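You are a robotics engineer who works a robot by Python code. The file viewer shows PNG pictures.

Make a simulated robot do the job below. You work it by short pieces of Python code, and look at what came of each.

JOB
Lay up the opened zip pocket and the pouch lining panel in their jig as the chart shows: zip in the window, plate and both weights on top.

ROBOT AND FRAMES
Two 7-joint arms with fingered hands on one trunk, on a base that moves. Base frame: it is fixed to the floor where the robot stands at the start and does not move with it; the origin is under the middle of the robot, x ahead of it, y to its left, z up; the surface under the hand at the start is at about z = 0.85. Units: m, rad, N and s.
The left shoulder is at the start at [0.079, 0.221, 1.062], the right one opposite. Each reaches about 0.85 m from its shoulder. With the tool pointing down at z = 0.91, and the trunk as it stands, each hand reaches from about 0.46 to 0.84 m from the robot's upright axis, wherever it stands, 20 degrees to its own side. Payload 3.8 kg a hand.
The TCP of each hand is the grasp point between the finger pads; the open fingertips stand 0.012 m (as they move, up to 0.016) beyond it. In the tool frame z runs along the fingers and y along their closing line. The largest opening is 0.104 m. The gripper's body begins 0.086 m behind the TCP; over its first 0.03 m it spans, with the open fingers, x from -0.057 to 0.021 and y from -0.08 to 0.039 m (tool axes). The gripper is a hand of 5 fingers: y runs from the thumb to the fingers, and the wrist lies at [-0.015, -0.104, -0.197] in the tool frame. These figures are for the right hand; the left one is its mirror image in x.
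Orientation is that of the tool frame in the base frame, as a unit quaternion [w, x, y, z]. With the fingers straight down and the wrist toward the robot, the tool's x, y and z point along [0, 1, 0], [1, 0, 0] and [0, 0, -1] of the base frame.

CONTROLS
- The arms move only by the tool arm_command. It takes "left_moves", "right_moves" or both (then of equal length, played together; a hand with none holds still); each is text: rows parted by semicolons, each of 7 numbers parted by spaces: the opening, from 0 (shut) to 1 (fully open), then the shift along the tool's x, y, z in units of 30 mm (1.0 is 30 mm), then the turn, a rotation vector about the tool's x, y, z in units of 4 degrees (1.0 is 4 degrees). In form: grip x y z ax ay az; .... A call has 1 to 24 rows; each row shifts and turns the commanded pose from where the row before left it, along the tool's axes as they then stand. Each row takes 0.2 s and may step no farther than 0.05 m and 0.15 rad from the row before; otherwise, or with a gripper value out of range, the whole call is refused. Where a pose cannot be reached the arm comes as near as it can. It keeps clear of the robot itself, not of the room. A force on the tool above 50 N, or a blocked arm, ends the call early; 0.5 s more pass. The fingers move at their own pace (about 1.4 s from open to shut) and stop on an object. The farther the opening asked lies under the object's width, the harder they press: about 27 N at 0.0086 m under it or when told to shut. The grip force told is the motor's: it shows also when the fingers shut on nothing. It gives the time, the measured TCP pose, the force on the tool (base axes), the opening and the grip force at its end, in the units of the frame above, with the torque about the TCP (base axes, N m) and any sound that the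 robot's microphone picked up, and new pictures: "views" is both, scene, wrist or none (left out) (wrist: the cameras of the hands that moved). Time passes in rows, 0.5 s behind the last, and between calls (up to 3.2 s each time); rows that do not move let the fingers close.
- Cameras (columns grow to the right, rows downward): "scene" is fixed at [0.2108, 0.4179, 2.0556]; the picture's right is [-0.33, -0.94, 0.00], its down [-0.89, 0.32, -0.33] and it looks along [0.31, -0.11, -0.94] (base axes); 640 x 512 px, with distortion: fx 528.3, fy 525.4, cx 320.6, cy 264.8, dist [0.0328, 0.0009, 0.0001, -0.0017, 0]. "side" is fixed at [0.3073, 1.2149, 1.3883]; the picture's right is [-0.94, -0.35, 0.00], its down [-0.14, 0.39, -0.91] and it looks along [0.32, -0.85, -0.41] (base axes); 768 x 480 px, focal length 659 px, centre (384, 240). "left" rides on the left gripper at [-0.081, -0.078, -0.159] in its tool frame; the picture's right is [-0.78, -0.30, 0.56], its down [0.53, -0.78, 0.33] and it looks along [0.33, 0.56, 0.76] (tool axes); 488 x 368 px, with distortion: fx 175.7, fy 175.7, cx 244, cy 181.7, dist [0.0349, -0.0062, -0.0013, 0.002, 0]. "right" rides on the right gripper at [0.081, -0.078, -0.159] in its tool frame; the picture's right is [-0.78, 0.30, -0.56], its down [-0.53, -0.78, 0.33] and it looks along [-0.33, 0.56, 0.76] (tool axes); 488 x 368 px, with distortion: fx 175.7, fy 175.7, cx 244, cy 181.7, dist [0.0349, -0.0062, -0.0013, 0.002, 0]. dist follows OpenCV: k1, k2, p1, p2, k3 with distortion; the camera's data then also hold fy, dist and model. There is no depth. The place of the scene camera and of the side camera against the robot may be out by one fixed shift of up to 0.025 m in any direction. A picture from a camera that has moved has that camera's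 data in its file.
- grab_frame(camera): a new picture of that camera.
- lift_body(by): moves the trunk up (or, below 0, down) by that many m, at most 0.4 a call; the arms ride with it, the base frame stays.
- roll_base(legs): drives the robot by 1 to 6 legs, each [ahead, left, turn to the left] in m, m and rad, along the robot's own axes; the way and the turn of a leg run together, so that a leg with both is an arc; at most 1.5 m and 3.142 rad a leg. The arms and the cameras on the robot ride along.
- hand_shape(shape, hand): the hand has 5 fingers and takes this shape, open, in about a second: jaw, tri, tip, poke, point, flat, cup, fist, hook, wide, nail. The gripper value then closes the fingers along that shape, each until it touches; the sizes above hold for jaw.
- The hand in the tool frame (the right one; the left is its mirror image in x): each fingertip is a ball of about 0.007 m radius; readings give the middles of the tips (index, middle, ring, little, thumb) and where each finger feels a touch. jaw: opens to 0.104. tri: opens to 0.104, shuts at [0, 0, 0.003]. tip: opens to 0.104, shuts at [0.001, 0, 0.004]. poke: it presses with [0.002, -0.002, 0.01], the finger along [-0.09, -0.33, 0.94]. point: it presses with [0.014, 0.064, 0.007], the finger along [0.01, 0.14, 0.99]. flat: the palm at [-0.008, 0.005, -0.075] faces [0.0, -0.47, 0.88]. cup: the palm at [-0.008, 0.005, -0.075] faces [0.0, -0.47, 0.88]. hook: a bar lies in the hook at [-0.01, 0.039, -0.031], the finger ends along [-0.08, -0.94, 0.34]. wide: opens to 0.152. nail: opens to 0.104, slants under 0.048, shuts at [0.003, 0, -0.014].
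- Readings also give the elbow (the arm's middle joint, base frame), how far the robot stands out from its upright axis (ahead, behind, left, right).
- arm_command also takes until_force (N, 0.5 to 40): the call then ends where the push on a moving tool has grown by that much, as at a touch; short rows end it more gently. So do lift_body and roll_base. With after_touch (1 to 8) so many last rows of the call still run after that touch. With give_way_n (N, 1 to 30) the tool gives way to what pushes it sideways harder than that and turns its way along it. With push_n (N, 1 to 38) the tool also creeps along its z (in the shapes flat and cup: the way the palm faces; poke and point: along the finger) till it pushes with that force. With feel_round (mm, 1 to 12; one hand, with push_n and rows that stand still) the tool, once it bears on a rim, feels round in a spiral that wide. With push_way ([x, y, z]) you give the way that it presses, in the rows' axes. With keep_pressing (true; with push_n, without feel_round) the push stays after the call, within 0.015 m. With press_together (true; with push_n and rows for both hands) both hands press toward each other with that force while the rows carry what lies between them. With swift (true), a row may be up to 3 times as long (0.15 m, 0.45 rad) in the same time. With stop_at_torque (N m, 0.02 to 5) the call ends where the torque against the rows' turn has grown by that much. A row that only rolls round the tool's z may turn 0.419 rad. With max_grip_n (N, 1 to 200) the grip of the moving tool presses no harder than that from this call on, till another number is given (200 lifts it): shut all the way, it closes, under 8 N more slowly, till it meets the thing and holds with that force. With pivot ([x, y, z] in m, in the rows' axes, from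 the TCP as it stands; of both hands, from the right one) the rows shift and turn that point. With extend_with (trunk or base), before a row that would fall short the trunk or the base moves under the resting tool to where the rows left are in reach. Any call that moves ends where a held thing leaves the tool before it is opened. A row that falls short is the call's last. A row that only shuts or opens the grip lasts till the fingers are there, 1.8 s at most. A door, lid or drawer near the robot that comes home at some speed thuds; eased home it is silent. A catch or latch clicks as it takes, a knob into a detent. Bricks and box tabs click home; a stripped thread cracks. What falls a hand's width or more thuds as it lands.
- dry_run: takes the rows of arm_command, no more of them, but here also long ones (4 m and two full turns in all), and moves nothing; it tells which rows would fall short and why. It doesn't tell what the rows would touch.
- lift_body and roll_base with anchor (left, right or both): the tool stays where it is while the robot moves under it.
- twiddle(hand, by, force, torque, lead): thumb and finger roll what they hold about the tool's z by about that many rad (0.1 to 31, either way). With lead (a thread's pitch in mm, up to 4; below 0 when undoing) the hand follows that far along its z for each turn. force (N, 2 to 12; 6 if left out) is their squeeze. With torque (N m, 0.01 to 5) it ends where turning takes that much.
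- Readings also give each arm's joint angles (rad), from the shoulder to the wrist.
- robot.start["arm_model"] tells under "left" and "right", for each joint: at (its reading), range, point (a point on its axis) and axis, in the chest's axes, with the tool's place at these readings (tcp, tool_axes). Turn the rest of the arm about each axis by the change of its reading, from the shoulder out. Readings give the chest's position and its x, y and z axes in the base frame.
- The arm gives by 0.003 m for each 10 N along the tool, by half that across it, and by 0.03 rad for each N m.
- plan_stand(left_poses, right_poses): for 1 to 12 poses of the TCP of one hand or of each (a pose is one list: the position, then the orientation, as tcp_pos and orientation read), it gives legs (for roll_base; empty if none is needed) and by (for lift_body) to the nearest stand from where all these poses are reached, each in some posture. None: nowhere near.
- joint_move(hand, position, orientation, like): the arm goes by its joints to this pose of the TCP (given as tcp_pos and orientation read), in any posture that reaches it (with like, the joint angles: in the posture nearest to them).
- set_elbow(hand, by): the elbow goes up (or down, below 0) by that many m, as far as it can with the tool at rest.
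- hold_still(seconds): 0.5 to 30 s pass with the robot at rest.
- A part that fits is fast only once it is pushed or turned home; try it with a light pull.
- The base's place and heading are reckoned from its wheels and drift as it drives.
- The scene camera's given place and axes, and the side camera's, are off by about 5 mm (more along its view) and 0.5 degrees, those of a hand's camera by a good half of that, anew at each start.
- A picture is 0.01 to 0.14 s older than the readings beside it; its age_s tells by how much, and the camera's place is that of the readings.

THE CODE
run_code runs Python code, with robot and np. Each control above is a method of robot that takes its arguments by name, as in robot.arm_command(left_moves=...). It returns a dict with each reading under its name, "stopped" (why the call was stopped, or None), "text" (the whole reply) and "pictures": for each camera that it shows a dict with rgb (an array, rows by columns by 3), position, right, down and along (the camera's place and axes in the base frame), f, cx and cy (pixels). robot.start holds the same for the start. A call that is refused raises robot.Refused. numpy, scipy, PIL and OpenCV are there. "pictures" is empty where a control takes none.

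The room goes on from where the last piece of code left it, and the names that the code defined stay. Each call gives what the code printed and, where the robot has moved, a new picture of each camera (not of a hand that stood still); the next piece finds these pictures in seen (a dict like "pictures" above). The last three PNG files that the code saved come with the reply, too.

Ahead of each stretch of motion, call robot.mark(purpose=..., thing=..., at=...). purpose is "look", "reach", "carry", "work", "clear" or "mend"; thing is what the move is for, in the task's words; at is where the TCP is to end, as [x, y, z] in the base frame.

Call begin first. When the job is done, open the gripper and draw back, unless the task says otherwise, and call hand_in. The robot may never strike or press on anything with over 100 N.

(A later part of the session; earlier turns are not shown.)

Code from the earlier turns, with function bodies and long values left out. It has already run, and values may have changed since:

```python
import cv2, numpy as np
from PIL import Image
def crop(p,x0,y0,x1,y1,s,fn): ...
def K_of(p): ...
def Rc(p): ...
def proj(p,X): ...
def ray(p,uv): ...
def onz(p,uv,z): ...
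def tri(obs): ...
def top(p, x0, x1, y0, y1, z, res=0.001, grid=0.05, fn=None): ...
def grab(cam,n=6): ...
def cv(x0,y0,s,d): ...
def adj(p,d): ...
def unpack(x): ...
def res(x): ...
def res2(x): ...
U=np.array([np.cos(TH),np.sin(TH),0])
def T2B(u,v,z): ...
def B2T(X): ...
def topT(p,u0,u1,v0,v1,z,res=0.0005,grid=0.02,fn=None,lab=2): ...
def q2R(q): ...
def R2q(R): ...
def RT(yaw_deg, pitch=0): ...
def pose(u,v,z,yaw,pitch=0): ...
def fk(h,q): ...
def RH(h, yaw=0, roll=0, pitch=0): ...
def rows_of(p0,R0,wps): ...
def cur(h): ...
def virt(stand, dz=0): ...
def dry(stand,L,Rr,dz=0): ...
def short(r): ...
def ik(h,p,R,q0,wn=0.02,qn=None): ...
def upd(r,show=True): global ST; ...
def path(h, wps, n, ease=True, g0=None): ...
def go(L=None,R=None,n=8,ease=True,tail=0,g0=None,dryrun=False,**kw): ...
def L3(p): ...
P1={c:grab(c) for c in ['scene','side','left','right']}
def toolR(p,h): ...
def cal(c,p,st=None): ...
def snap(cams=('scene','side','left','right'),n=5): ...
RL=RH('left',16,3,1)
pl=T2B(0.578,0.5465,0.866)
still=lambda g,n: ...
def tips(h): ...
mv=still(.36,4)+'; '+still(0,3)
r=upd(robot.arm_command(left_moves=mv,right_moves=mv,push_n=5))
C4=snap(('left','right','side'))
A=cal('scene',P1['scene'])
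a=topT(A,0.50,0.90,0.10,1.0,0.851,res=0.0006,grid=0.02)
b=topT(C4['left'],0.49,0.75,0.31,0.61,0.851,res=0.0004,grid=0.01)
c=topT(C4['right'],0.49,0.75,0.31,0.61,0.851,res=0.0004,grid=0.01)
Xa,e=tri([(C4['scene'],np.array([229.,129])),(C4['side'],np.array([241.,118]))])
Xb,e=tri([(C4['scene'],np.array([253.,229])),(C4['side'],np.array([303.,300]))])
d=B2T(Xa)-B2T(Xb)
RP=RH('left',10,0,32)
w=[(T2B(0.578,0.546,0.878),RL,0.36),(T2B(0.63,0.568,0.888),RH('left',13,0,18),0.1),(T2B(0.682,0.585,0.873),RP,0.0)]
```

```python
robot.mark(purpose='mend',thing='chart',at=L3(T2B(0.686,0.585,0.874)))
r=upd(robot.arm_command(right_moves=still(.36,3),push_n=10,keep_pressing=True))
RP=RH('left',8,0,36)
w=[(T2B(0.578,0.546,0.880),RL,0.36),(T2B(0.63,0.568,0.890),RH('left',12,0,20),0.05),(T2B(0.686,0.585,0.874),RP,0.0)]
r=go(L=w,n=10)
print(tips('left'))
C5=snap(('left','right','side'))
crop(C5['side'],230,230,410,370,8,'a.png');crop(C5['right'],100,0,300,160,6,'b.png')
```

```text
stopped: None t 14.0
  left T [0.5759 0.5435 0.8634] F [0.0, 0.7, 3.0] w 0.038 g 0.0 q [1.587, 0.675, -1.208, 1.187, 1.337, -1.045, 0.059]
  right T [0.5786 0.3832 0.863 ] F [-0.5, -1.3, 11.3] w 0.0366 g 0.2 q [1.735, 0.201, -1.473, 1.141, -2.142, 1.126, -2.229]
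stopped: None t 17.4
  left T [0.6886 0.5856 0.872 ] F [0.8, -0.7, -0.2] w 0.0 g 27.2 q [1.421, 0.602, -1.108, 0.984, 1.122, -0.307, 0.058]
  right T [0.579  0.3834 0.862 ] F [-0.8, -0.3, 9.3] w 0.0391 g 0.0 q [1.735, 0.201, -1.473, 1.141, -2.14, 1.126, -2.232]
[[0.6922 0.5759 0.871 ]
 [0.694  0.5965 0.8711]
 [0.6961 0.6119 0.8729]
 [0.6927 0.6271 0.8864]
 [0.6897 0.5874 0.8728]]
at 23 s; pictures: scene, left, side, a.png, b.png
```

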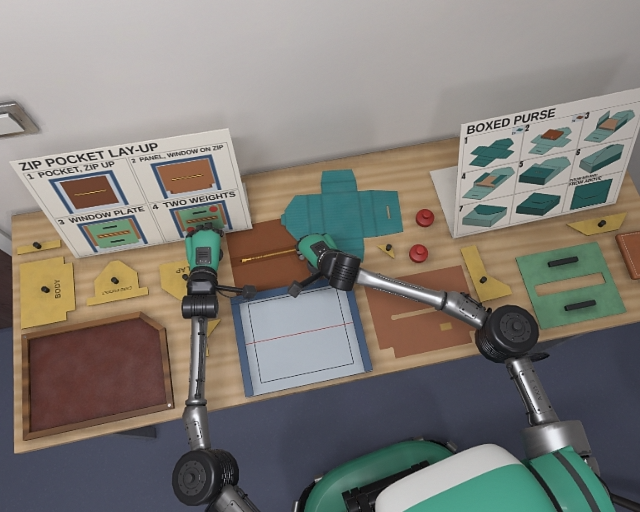

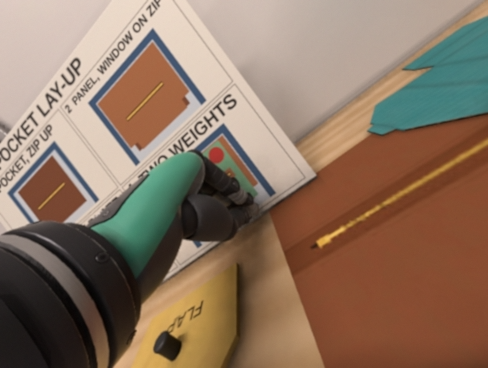

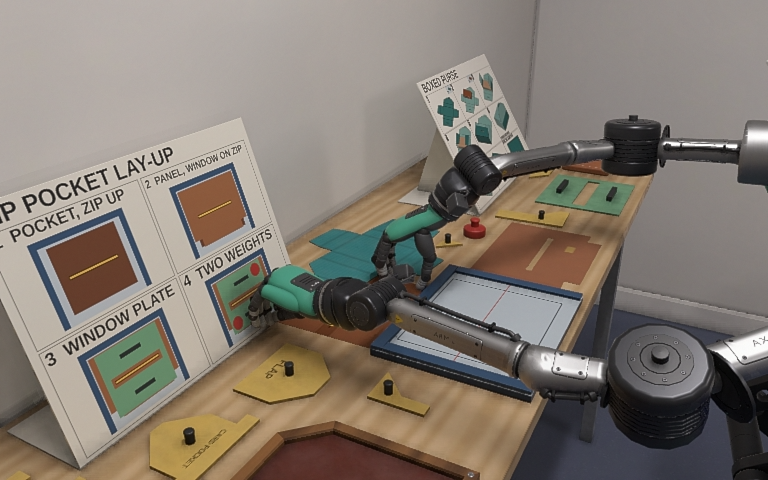

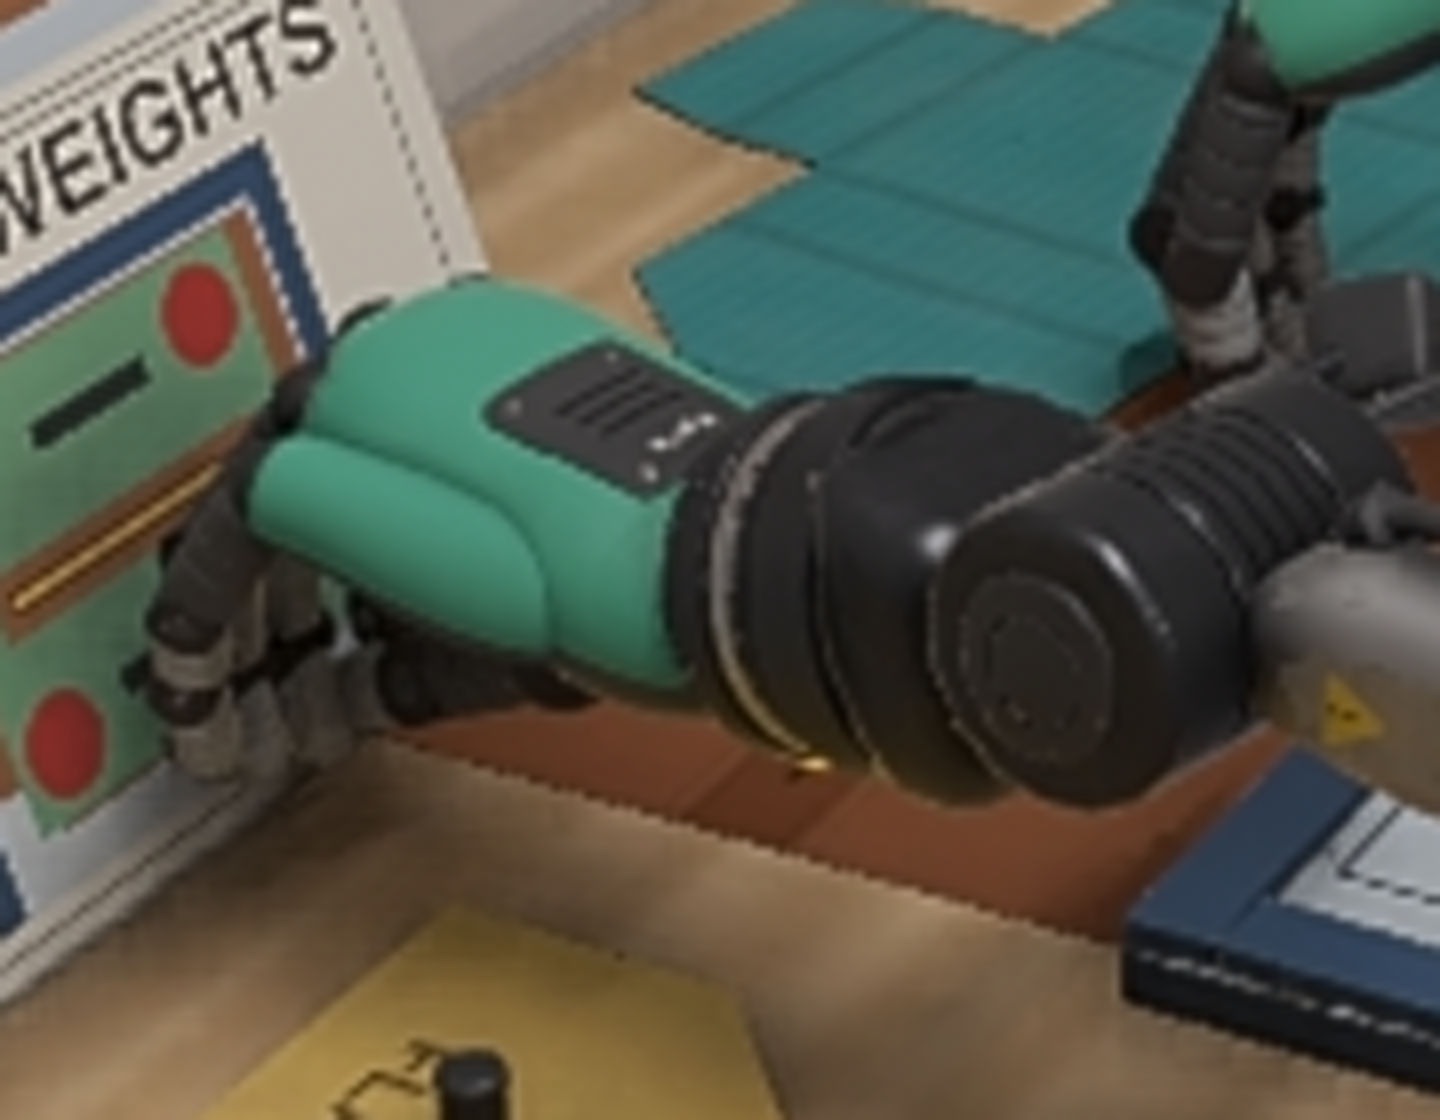

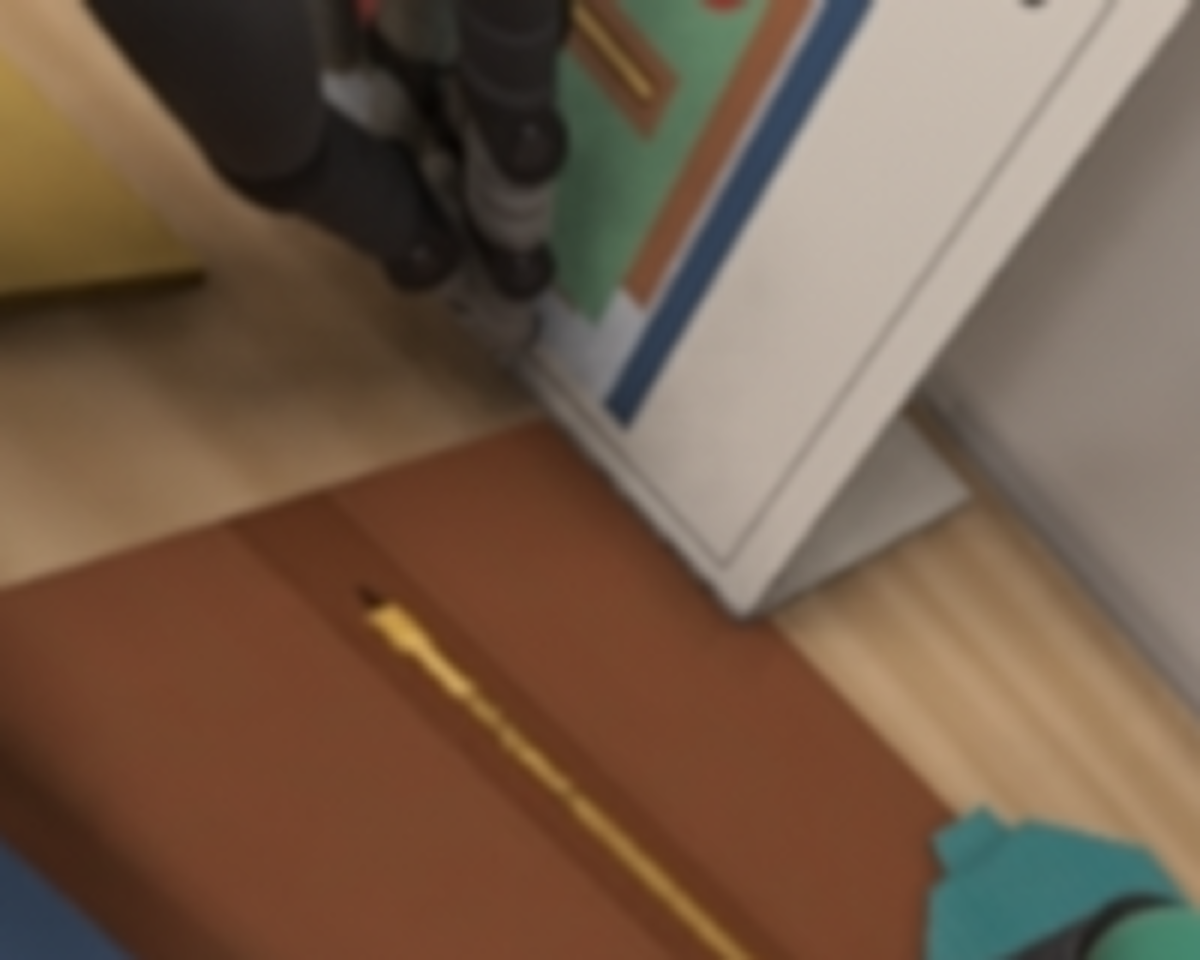

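```python
p,R=cur('left')
robot.mark(purpose='mend',thing='chart',at=L3(p+0.017*U))
r=go(L=[(p+0.017*U,R,0.0)],n=6,ease=False,until_force=12)
C6=snap(('left','right','side'),3)
b=topT(C6['left'],0.52,0.80,0.36,0.66,0.851,res=0.0004,grid=0.01);c=topT(C6['right'],0.52,0.80,0.36,0.66,0.851,res=0.0004,grid=0.01)
Image.fromarray(np.hstack([b,c])).save('c.png')
```

```text
stopped: None t 25.4
  left T [0.7035 0.5847 0.8722] F [0.1, 0.0, 0.2] w 0.0 g 26.7 q [1.457, 0.529, -1.117, 0.848, 1.29, -0.291, -0.127]
  right T [0.5783 0.3835 0.8631] F [1.7, -0.1, 10.2] w 0.0375 g 0.0 q [1.735, 0.202, -1.473, 1.143, -2.143, 1.124, -2.229]
at 29 s; pictures: scene, left, side, c.png
```

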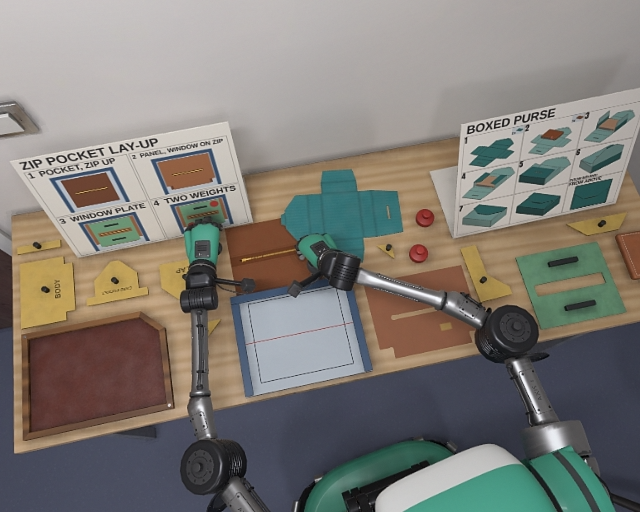

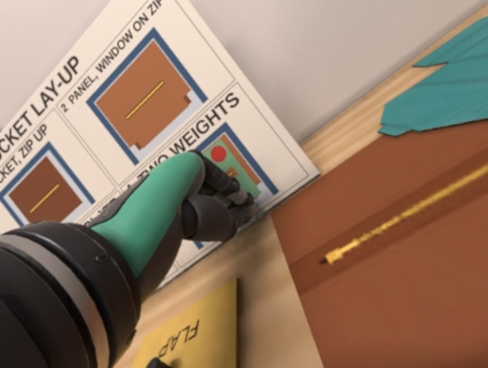

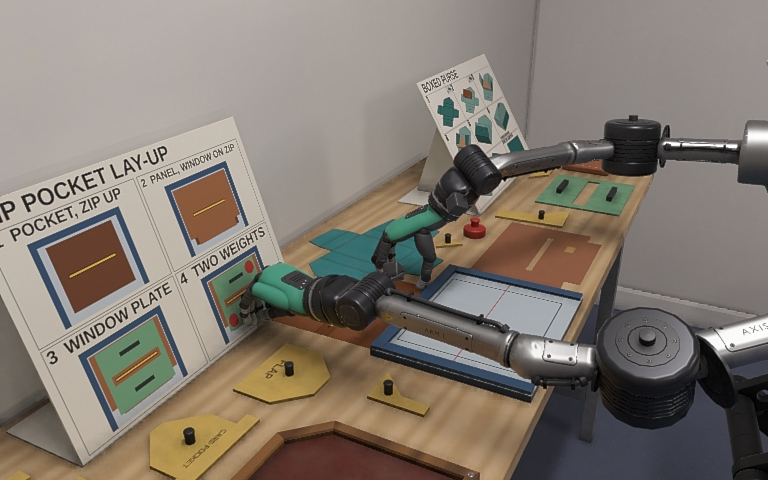

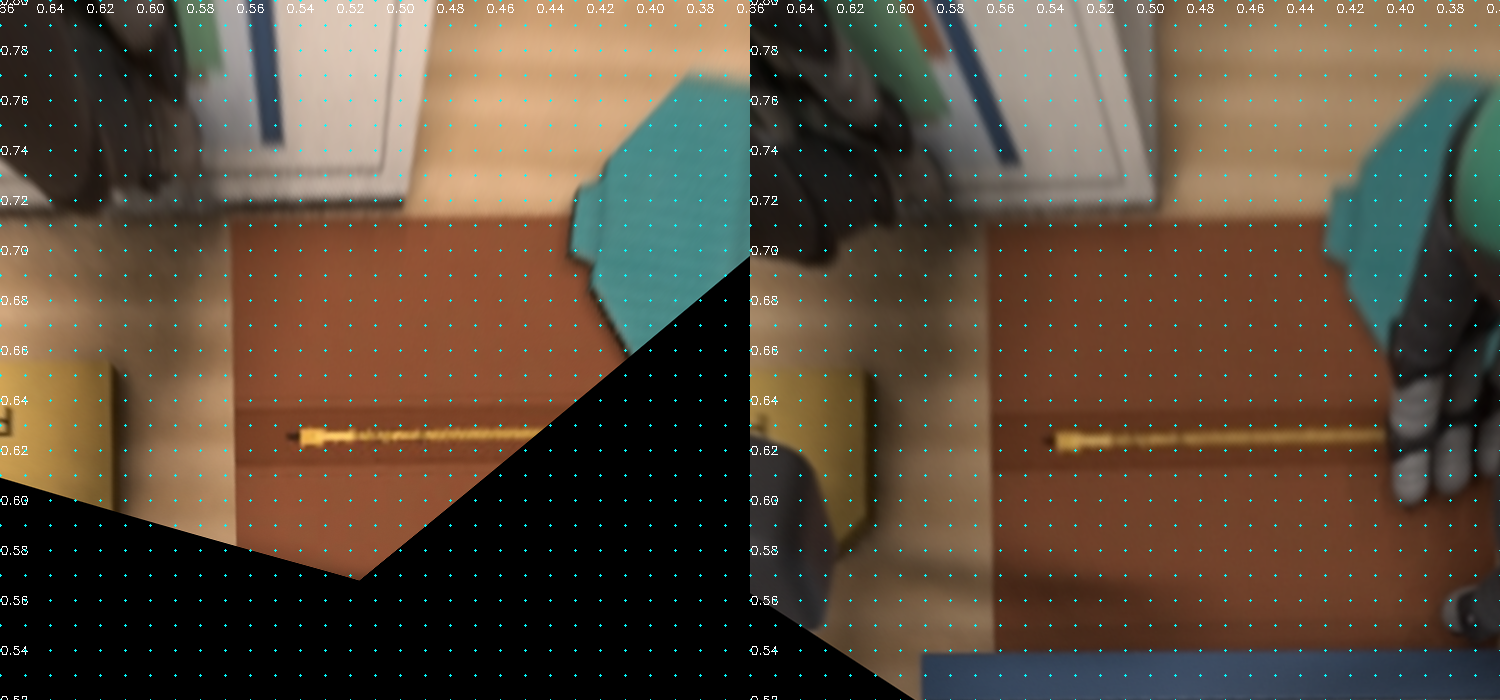

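```python
pl=T2B(0.578,0.545,0.8655)
robot.mark(purpose='reach',thing='zip pocket',at=L3(pl))
w=[(T2B(0.665,0.578,0.884),RH('left',10,0,28),0.15),(T2B(0.595,0.550,0.886),RH('left',15,3,5),0.36),(pl,RL,0.36)]
r=go(L=w,n=10,g0=0,tail=1)
robot.mark(purpose='work',thing='zip pocket',at=L3(pl))
r=upd(robot.arm_command(left_moves=still(.36,6),push_n=6))
print(tips('left'),tips('right'))
r=upd(robot.arm_command(left_moves=still(0,3),right_moves=still(0,3),push_n=6))
print(r['text'])
print(tips('left'),tips('right'))
C7=snap(('left','right','side'),3)
crop(C7['left'],200,60,440,290,5,'a.png');crop(C7['right'],40,60,300,290,5,'b.png');crop(C7['side'],270,250,450,370,8,'c.png')
```

```text
stopped: None t 32.4
  left T [0.5789 0.5453 0.8622] F [0.1, -0.6, 0.2] w 0.0364 g 0.1 q [1.583, 0.668, -1.201, 1.176, 1.33, -1.042, 0.063]
  right T [0.5785 0.3831 0.8633] F [-0.6, -0.5, 10.2] w 0.0359 g 0.0 q [1.735, 0.201, -1.475, 1.14, -2.142, 1.122, -2.231]
stopped: None t 34.0
  left T [0.579  0.5448 0.8619] F [0.0, 2.1, 5.9] w 0.0359 g 0.1 q [1.583, 0.665, -1.201, 1.171, 1.328, -1.042, 0.061]
  right T [0.5784 0.383  0.8629] F [0.8, 0.3, 10.1] w 0.0386 g 0.1 q [1.733, 0.201, -1.475, 1.141, -2.147, 1.121, -2.229]
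[[0.603  0.5319 0.8592]
 [0.6075 0.5482 0.8582]
 [0.6113 0.5648 0.8604]
 [0.6186 0.5782 0.8723]
 [0.5538 0.5522 0.8582]] [[0.6014 0.396  0.8597]
 [0.6077 0.381  0.8589]
 [0.6106 0.3637 0.8625]
 [0.6164 0.348  0.8733]
 [0.5523 0.375  0.8594]]
stopped: None t 35.9
  left T [0.5799 0.5434 0.8628] F [-1.3, -0.6, 5.9] w 0.0 g 27.4 q [1.581, 0.665, -1.199, 1.171, 1.328, -1.04, 0.061]
  right T [0.5772 0.3831 0.8626] F [-0.6, 1.1, 6.4] w 0.0 g 24.2 q [1.735, 0.204, -1.475, 1.147, -2.143, 1.124, -2.229]
clock: 35.9
left_tcp_pos: [0.6463, 0.4625, 0.8628]
left_orientation: [0.023, 0.834, 0.551, -0.015]
left_force: [-1.3, -0.6, 5.9]
left_mean force: [-1.49, -0.06, 5.99]
left_ft_torque: [0.06, 0.08, -0.01]
left_gripper_width: 0.0
left_grasp_force: 27.4
left_shape: jaw
left_fingertips: [[-0.0055, 0.0015, 0.0036], [0.011, -0.0001, 0.0047], [0.027, -0.0001, 0.0002], [0.0424, 0.0024, -0.0131], [0.0003, -0.0067, 0.0038]]
left_joint angles: [1.581, 0.665, -1.199, 1.171, 1.328, -1.04, 0.061]
left_elbow: [0.2497, 0.6423, 1.0207]
right_tcp_pos: [0.6225, 0.3039, 0.8626]
right_orientation: [-0.015, 0.652, 0.758, 0.027]
right_force: [-0.6, 1.1, 6.4]
right_mean force: [-0.2, 0.42, 6.08]
right_ft_torque: [-0.03, 0.05, 0.01]
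right_gripper_width: 0.0
right_grasp_force: 24.2
right_shape: jaw
right_fingertips: [[0.0061, 0.0027, 0.0043], [-0.0111, 0.0027, 0.0034], [-0.0271, 0.0005, 0.0013], [-0.0431, 0.0009, -0.0112], [0.0002, -0.0122, 0.0033]]
right_joint angles: [1.735, 0.204, -1.475, 1.147, -2.143, 1.124, -2.229]
right_elbow: [0.3029, 0.0167, 1.0473]
left joints allow a turn about the tool's z of: [0.698, -1.745]
right joints allow a turn about the tool's z of: [1.047, -0.524]
trunk travel left (down, up): [-0.152, 0.305]
robot x, y, heading: [-0.0698, 0.2634, 0.006]
stands out: [0.764, 0.365, 0.453, 0.358]
chest position: [-0.0284, 0.2623, 1.0751]
chest axes: [[0.9714, 0.0073, -0.2373], [-0.0075, 1.0, 0.0002], [0.2373, 0.0016, 0.9714]]
[[0.5799 0.5375 0.8595]
 [0.5828 0.5538 0.8576]
 [0.5871 0.5694 0.8612]
 [0.5935 0.5843 0.8738]
 [0.5736 0.5453 0.8588]] [[0.5781 0.3899 0.8587]
 [0.5829 0.3734 0.8586]
 [0.5852 0.3573 0.8597]
 [0.59   0.3413 0.8713]
 [0.5654 0.3801 0.8591]]
at 36 s; pictures: scene, right, left, side, a.png, b.png, c.png
```

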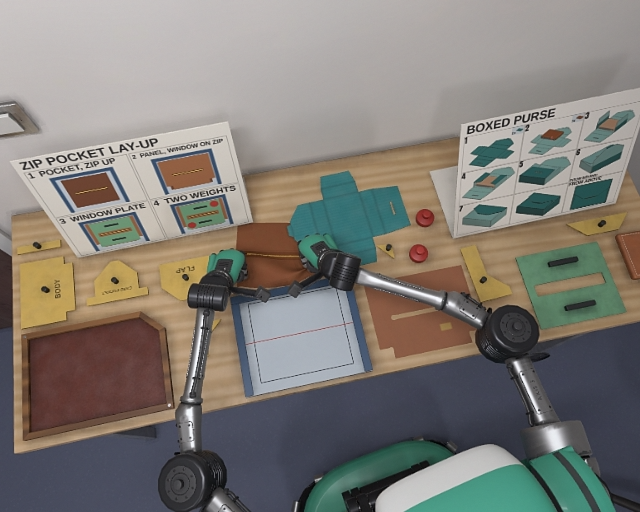

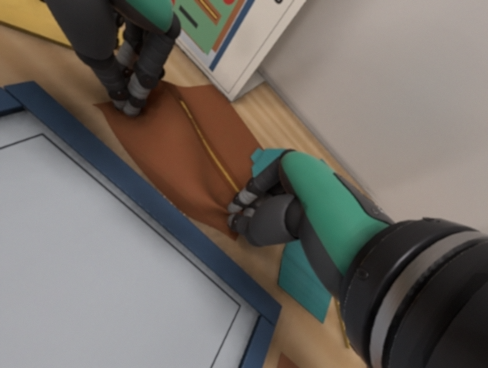

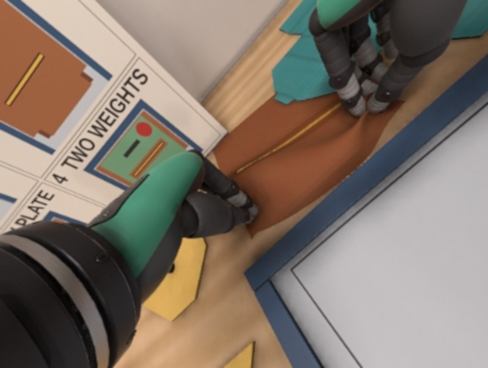

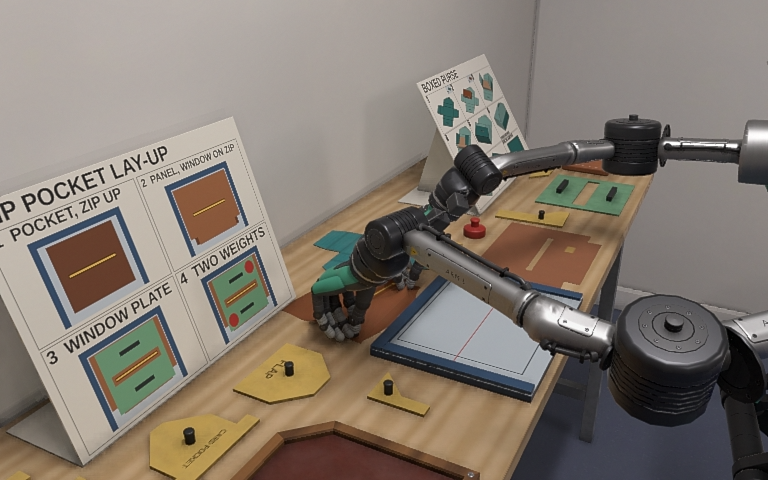

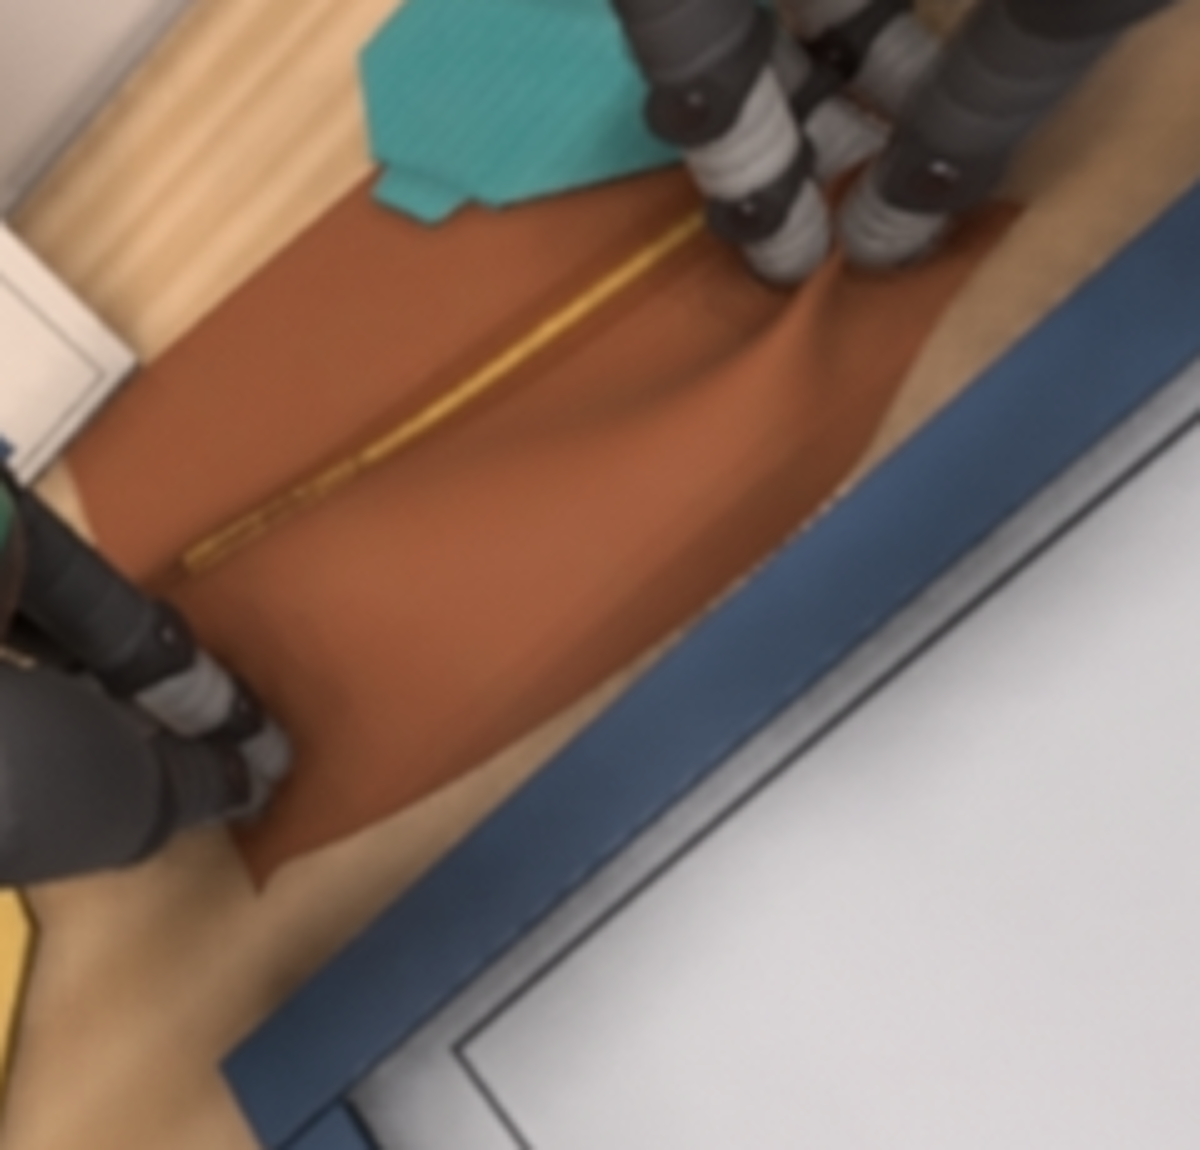

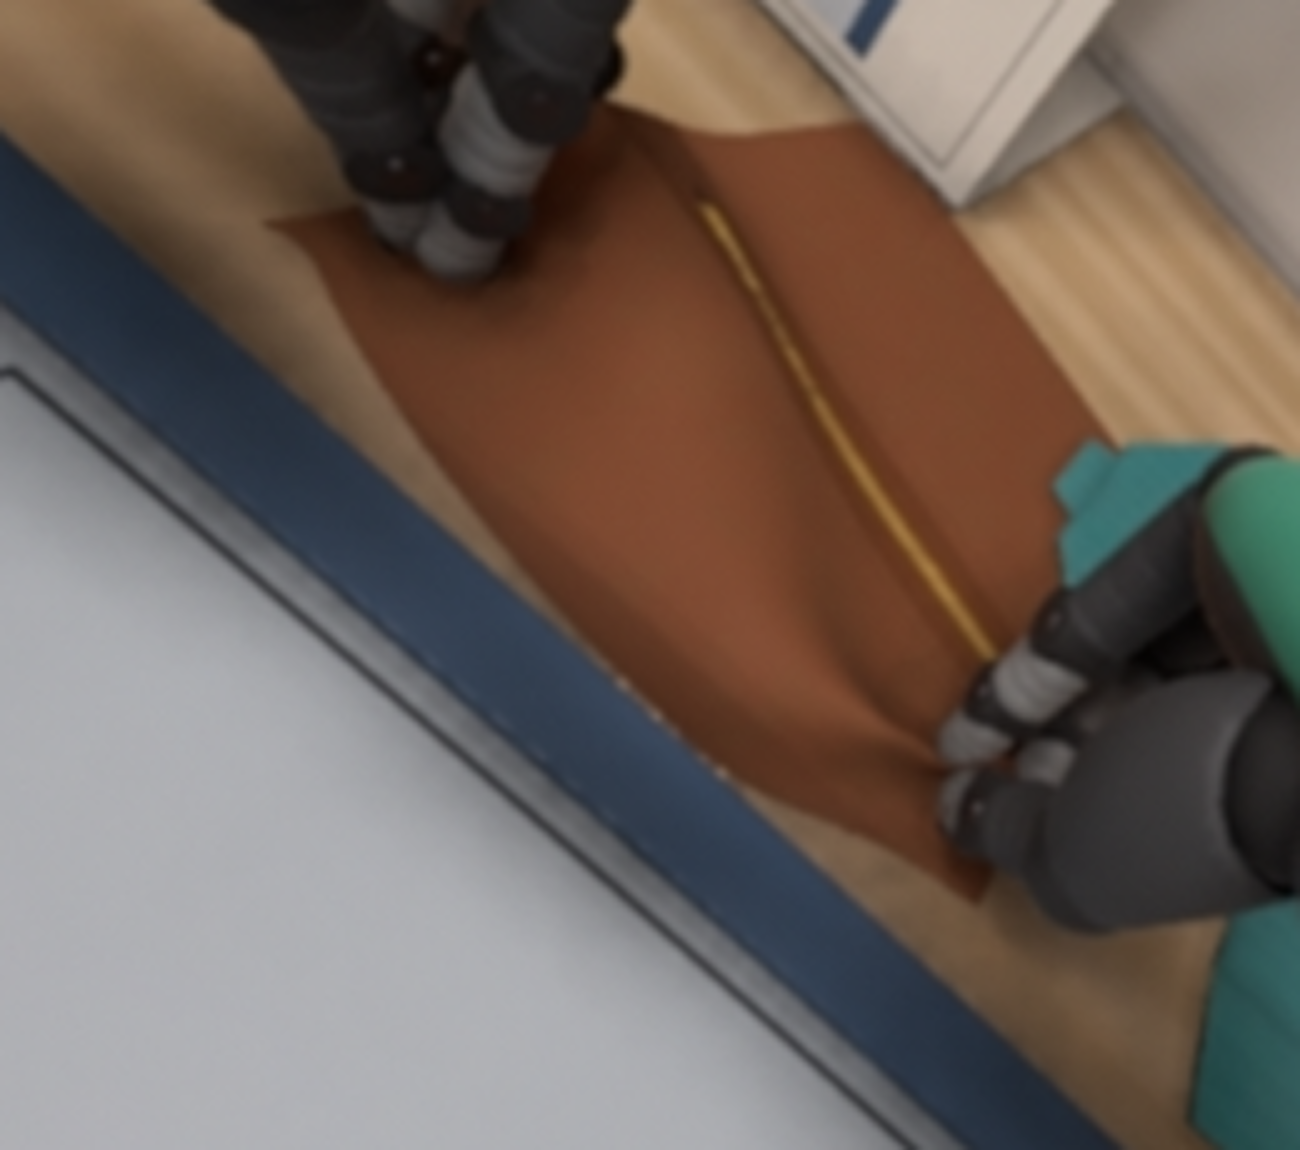

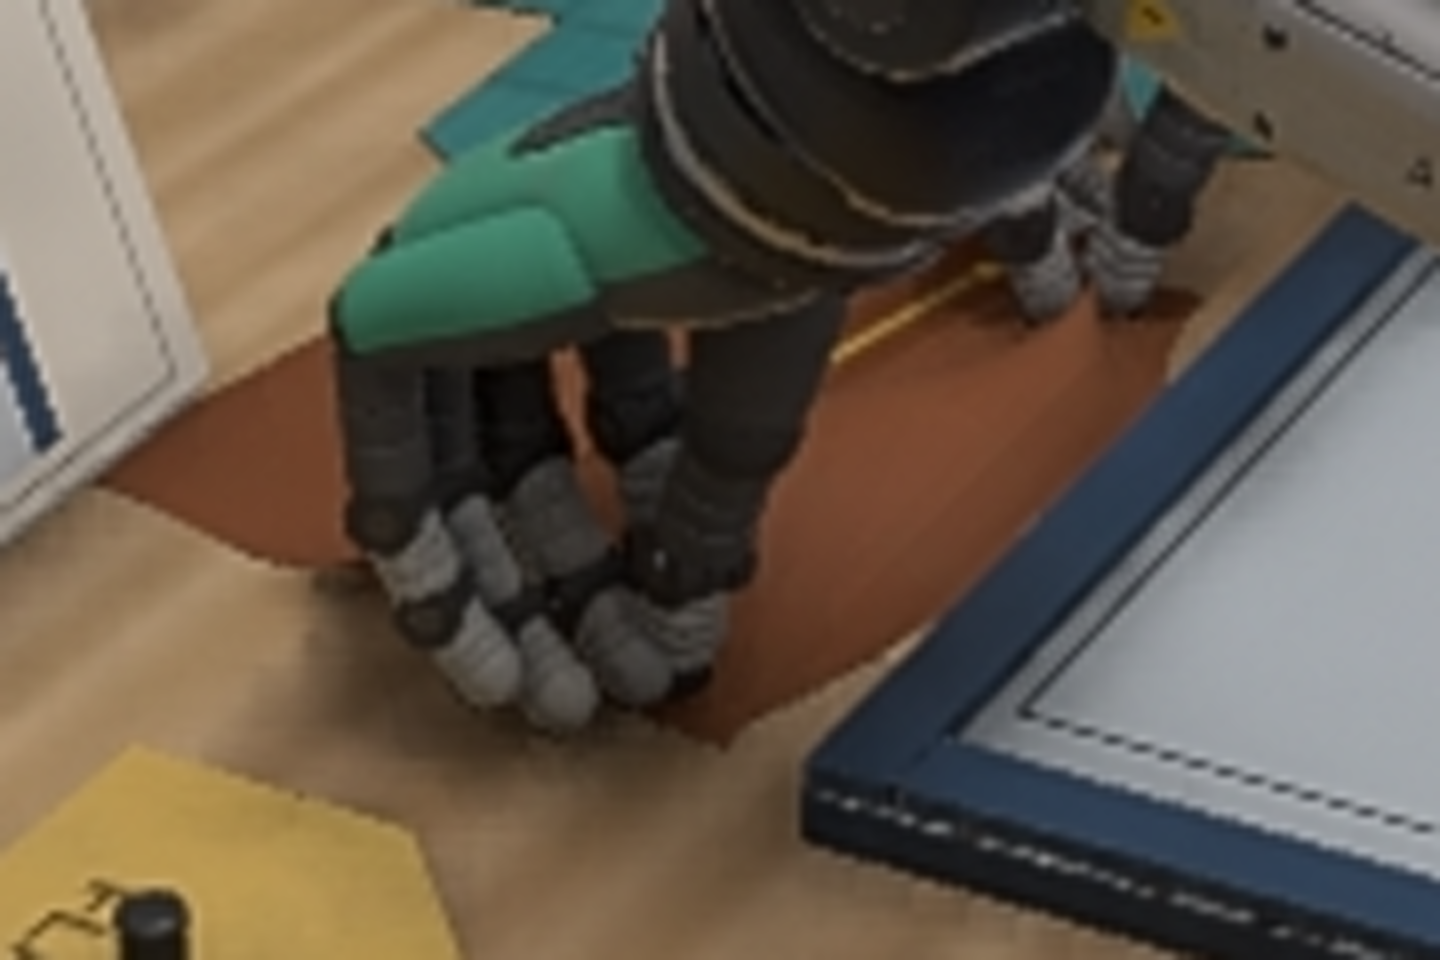

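```python
C7.update(snap(('scene',)))
a=topT(A,0.50,0.86,0.06,0.66,0.851,res=0.0005,grid=0.02);b=topT(C7['scene'],0.50,0.86,0.06,0.66,0.851,res=0.0005,grid=0.02)
Image.fromarray(np.vstack([a,b])).save('a.png')
b=topT(C7['left'],0.50,0.76,0.31,0.61,0.851,res=0.0004,grid=0.01);c=topT(C7['right'],0.50,0.76,0.31,0.61,0.851,res=0.0004,grid=0.01)
Image.fromarray(np.hstack([b,c])).save('c.png')
```

```text
at 36 s; pictures: a.png, c.png
```

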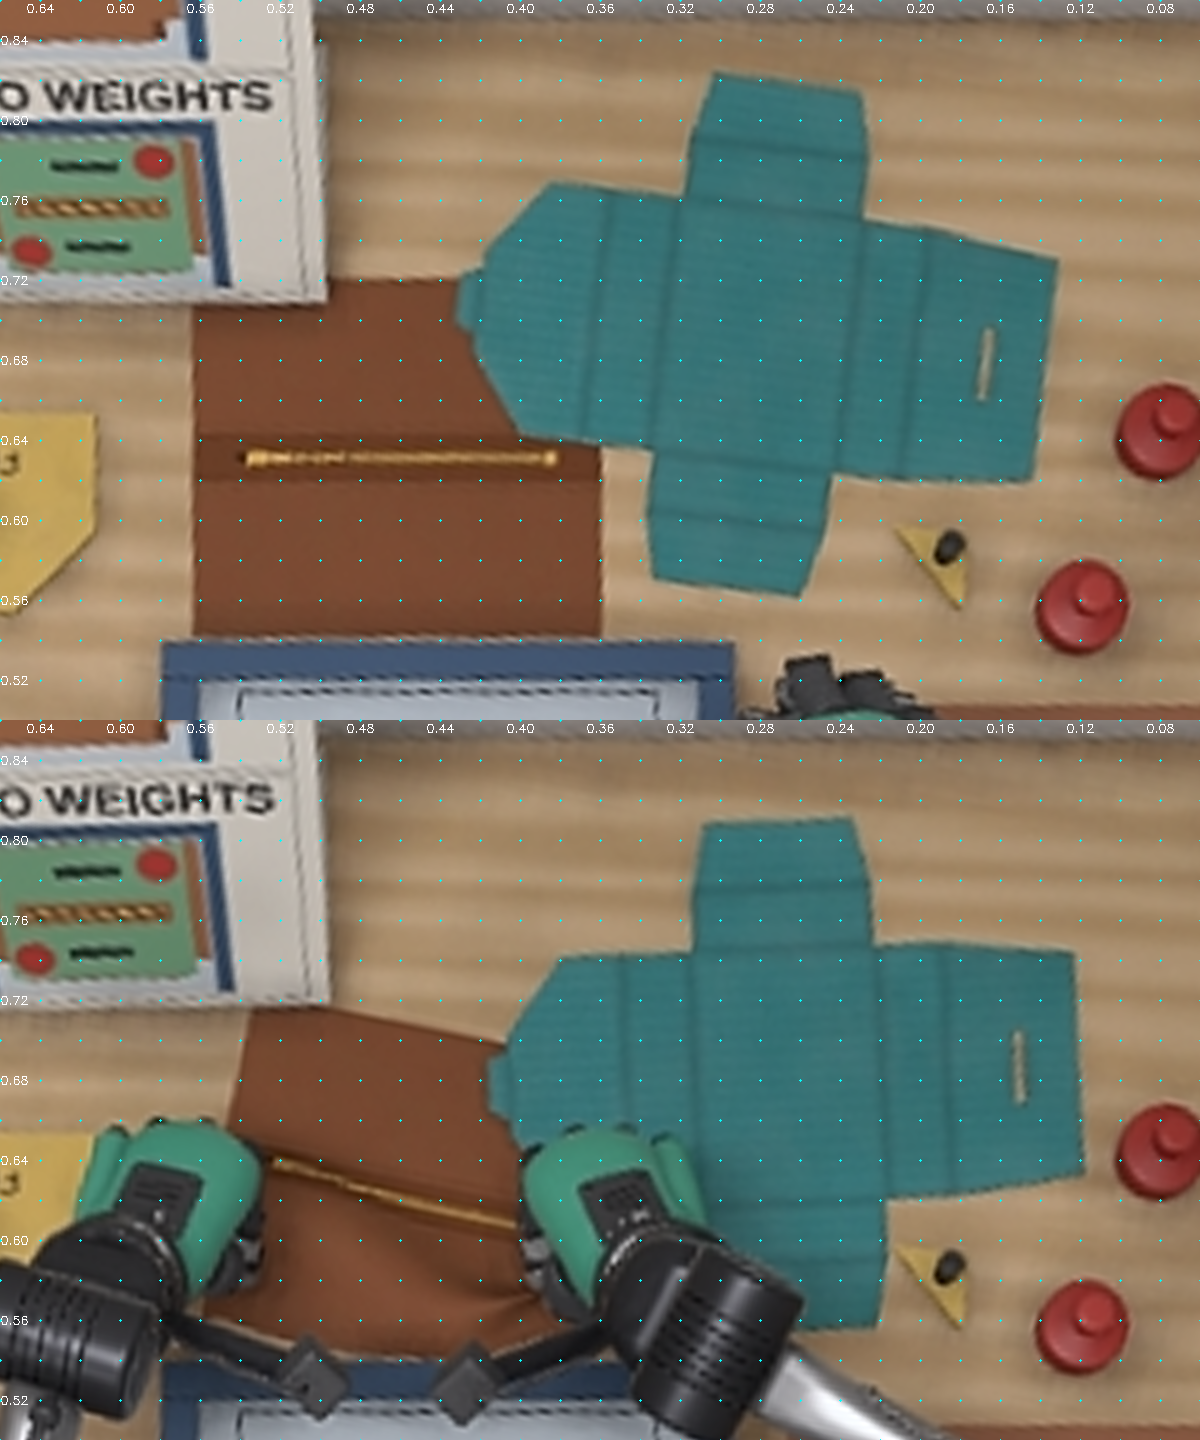

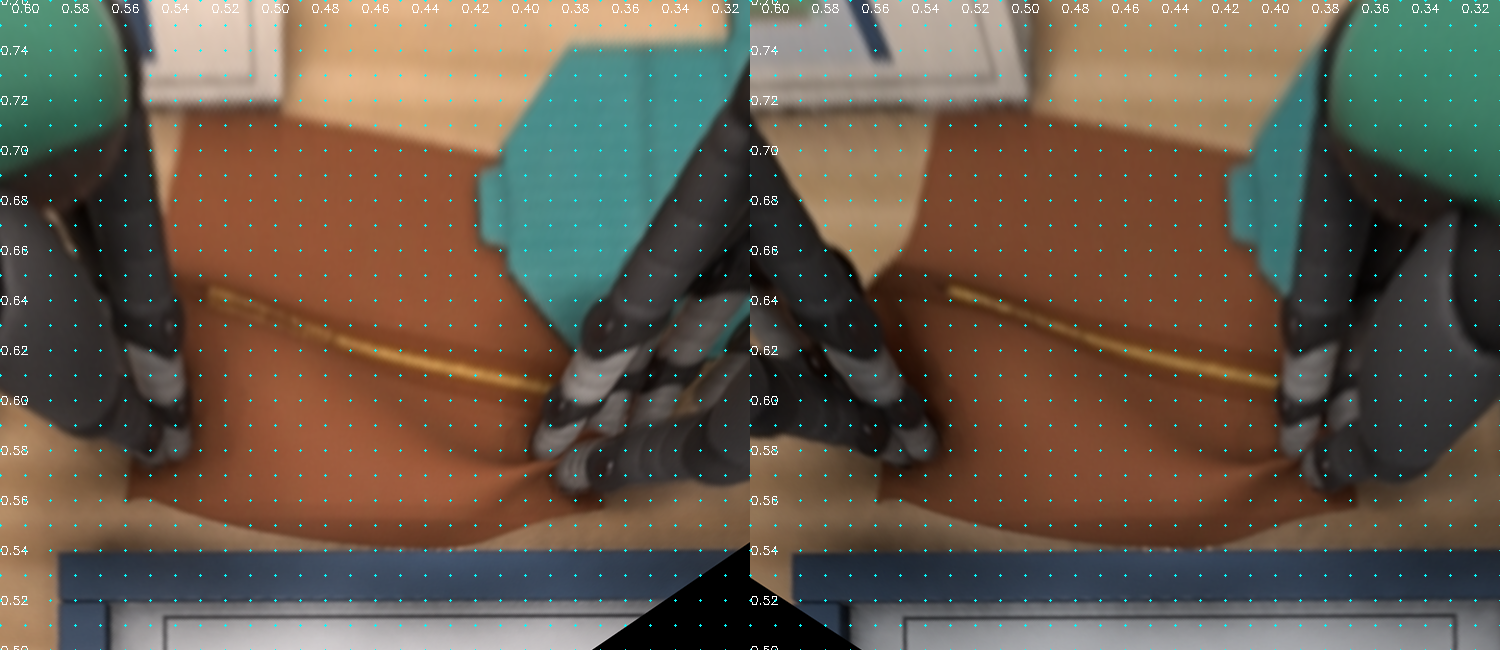

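```python
robot.mark(purpose='mend',thing='zip pocket',at=L3(cur('left')[0]))
r=upd(robot.arm_command(left_moves=still(.36,2),right_moves=still(.36,2),push_n=4))
RLm=RH('left',0,-2,1);RRt=RH('right',35,0,1)
pl0,Rl0=cur('left');pr0,Rr0=cur('right')
robot.mark(purpose='reach',thing='purse blank',at=L3(T2B(0.607,0.280,0.885)))
wl=[(pl0+[0,0,0.022],Rl0,.36),(T2B(0.578,0.52,0.895),RH('left',10,1,1),.40),(T2B(0.578,0.462,0.89),RLm,.42)]
wr=[(pr0+[0,0,0.025],Rr0,.36),(T2B(0.595,0.32,0.897),RH('right',28,1,1),.42),(T2B(0.607,0.280,0.885),RRt,.45)]
print(go(L=wl,R=wr,n=8,dryrun=True))
r=go(L=wl,R=wr,n=8)
C8=snap()
b=topT(C8['left'],0.50,0.78,0.20,0.60,0.851,res=0.0005,grid=0.01,lab=4);c=topT(C8['right'],0.50,0.78,0.20,0.60,0.851,res=0.0005,grid=0.01,lab=4)
Image.fromarray(np.hstack([b,c])).save('c.png')
topT(C8['scene'],0.50,0.86,0.06,0.66,0.851,res=0.0005,grid=0.02,fn='a.png');
```

```text
stopped: None t 38.4
  left T [0.5804 0.5436 0.8619] F [1.8, -0.4, 4.4] w 0.0344 g 0.0 q [1.581, 0.665, -1.199, 1.171, 1.326, -1.037, 0.061]
  right T [0.577  0.3832 0.8624] F [0.5, 0.9, 4.1] w 0.0284 g 1.4 q [1.733, 0.204, -1.477, 1.147, -2.145, 1.122, -2.227]
['every row is in reach']
stopped: None t 41.3
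  left T [0.5776 0.4641 0.8875] F [-0.3, -0.3, 0.1] w 0.0438 g 0.0 q [1.665, 0.525, -1.288, 1.326, 0.977, -1.225, 0.649]
  right T [0.6082 0.2796 0.8824] F [0.3, 0.1, -0.2] w 0.0458 g 0.0 q [1.724, 0.466, -1.384, 1.199, -1.871, 1.035, -2.861]
at 41 s; pictures: scene, right, left, side, c.png, a.png
```

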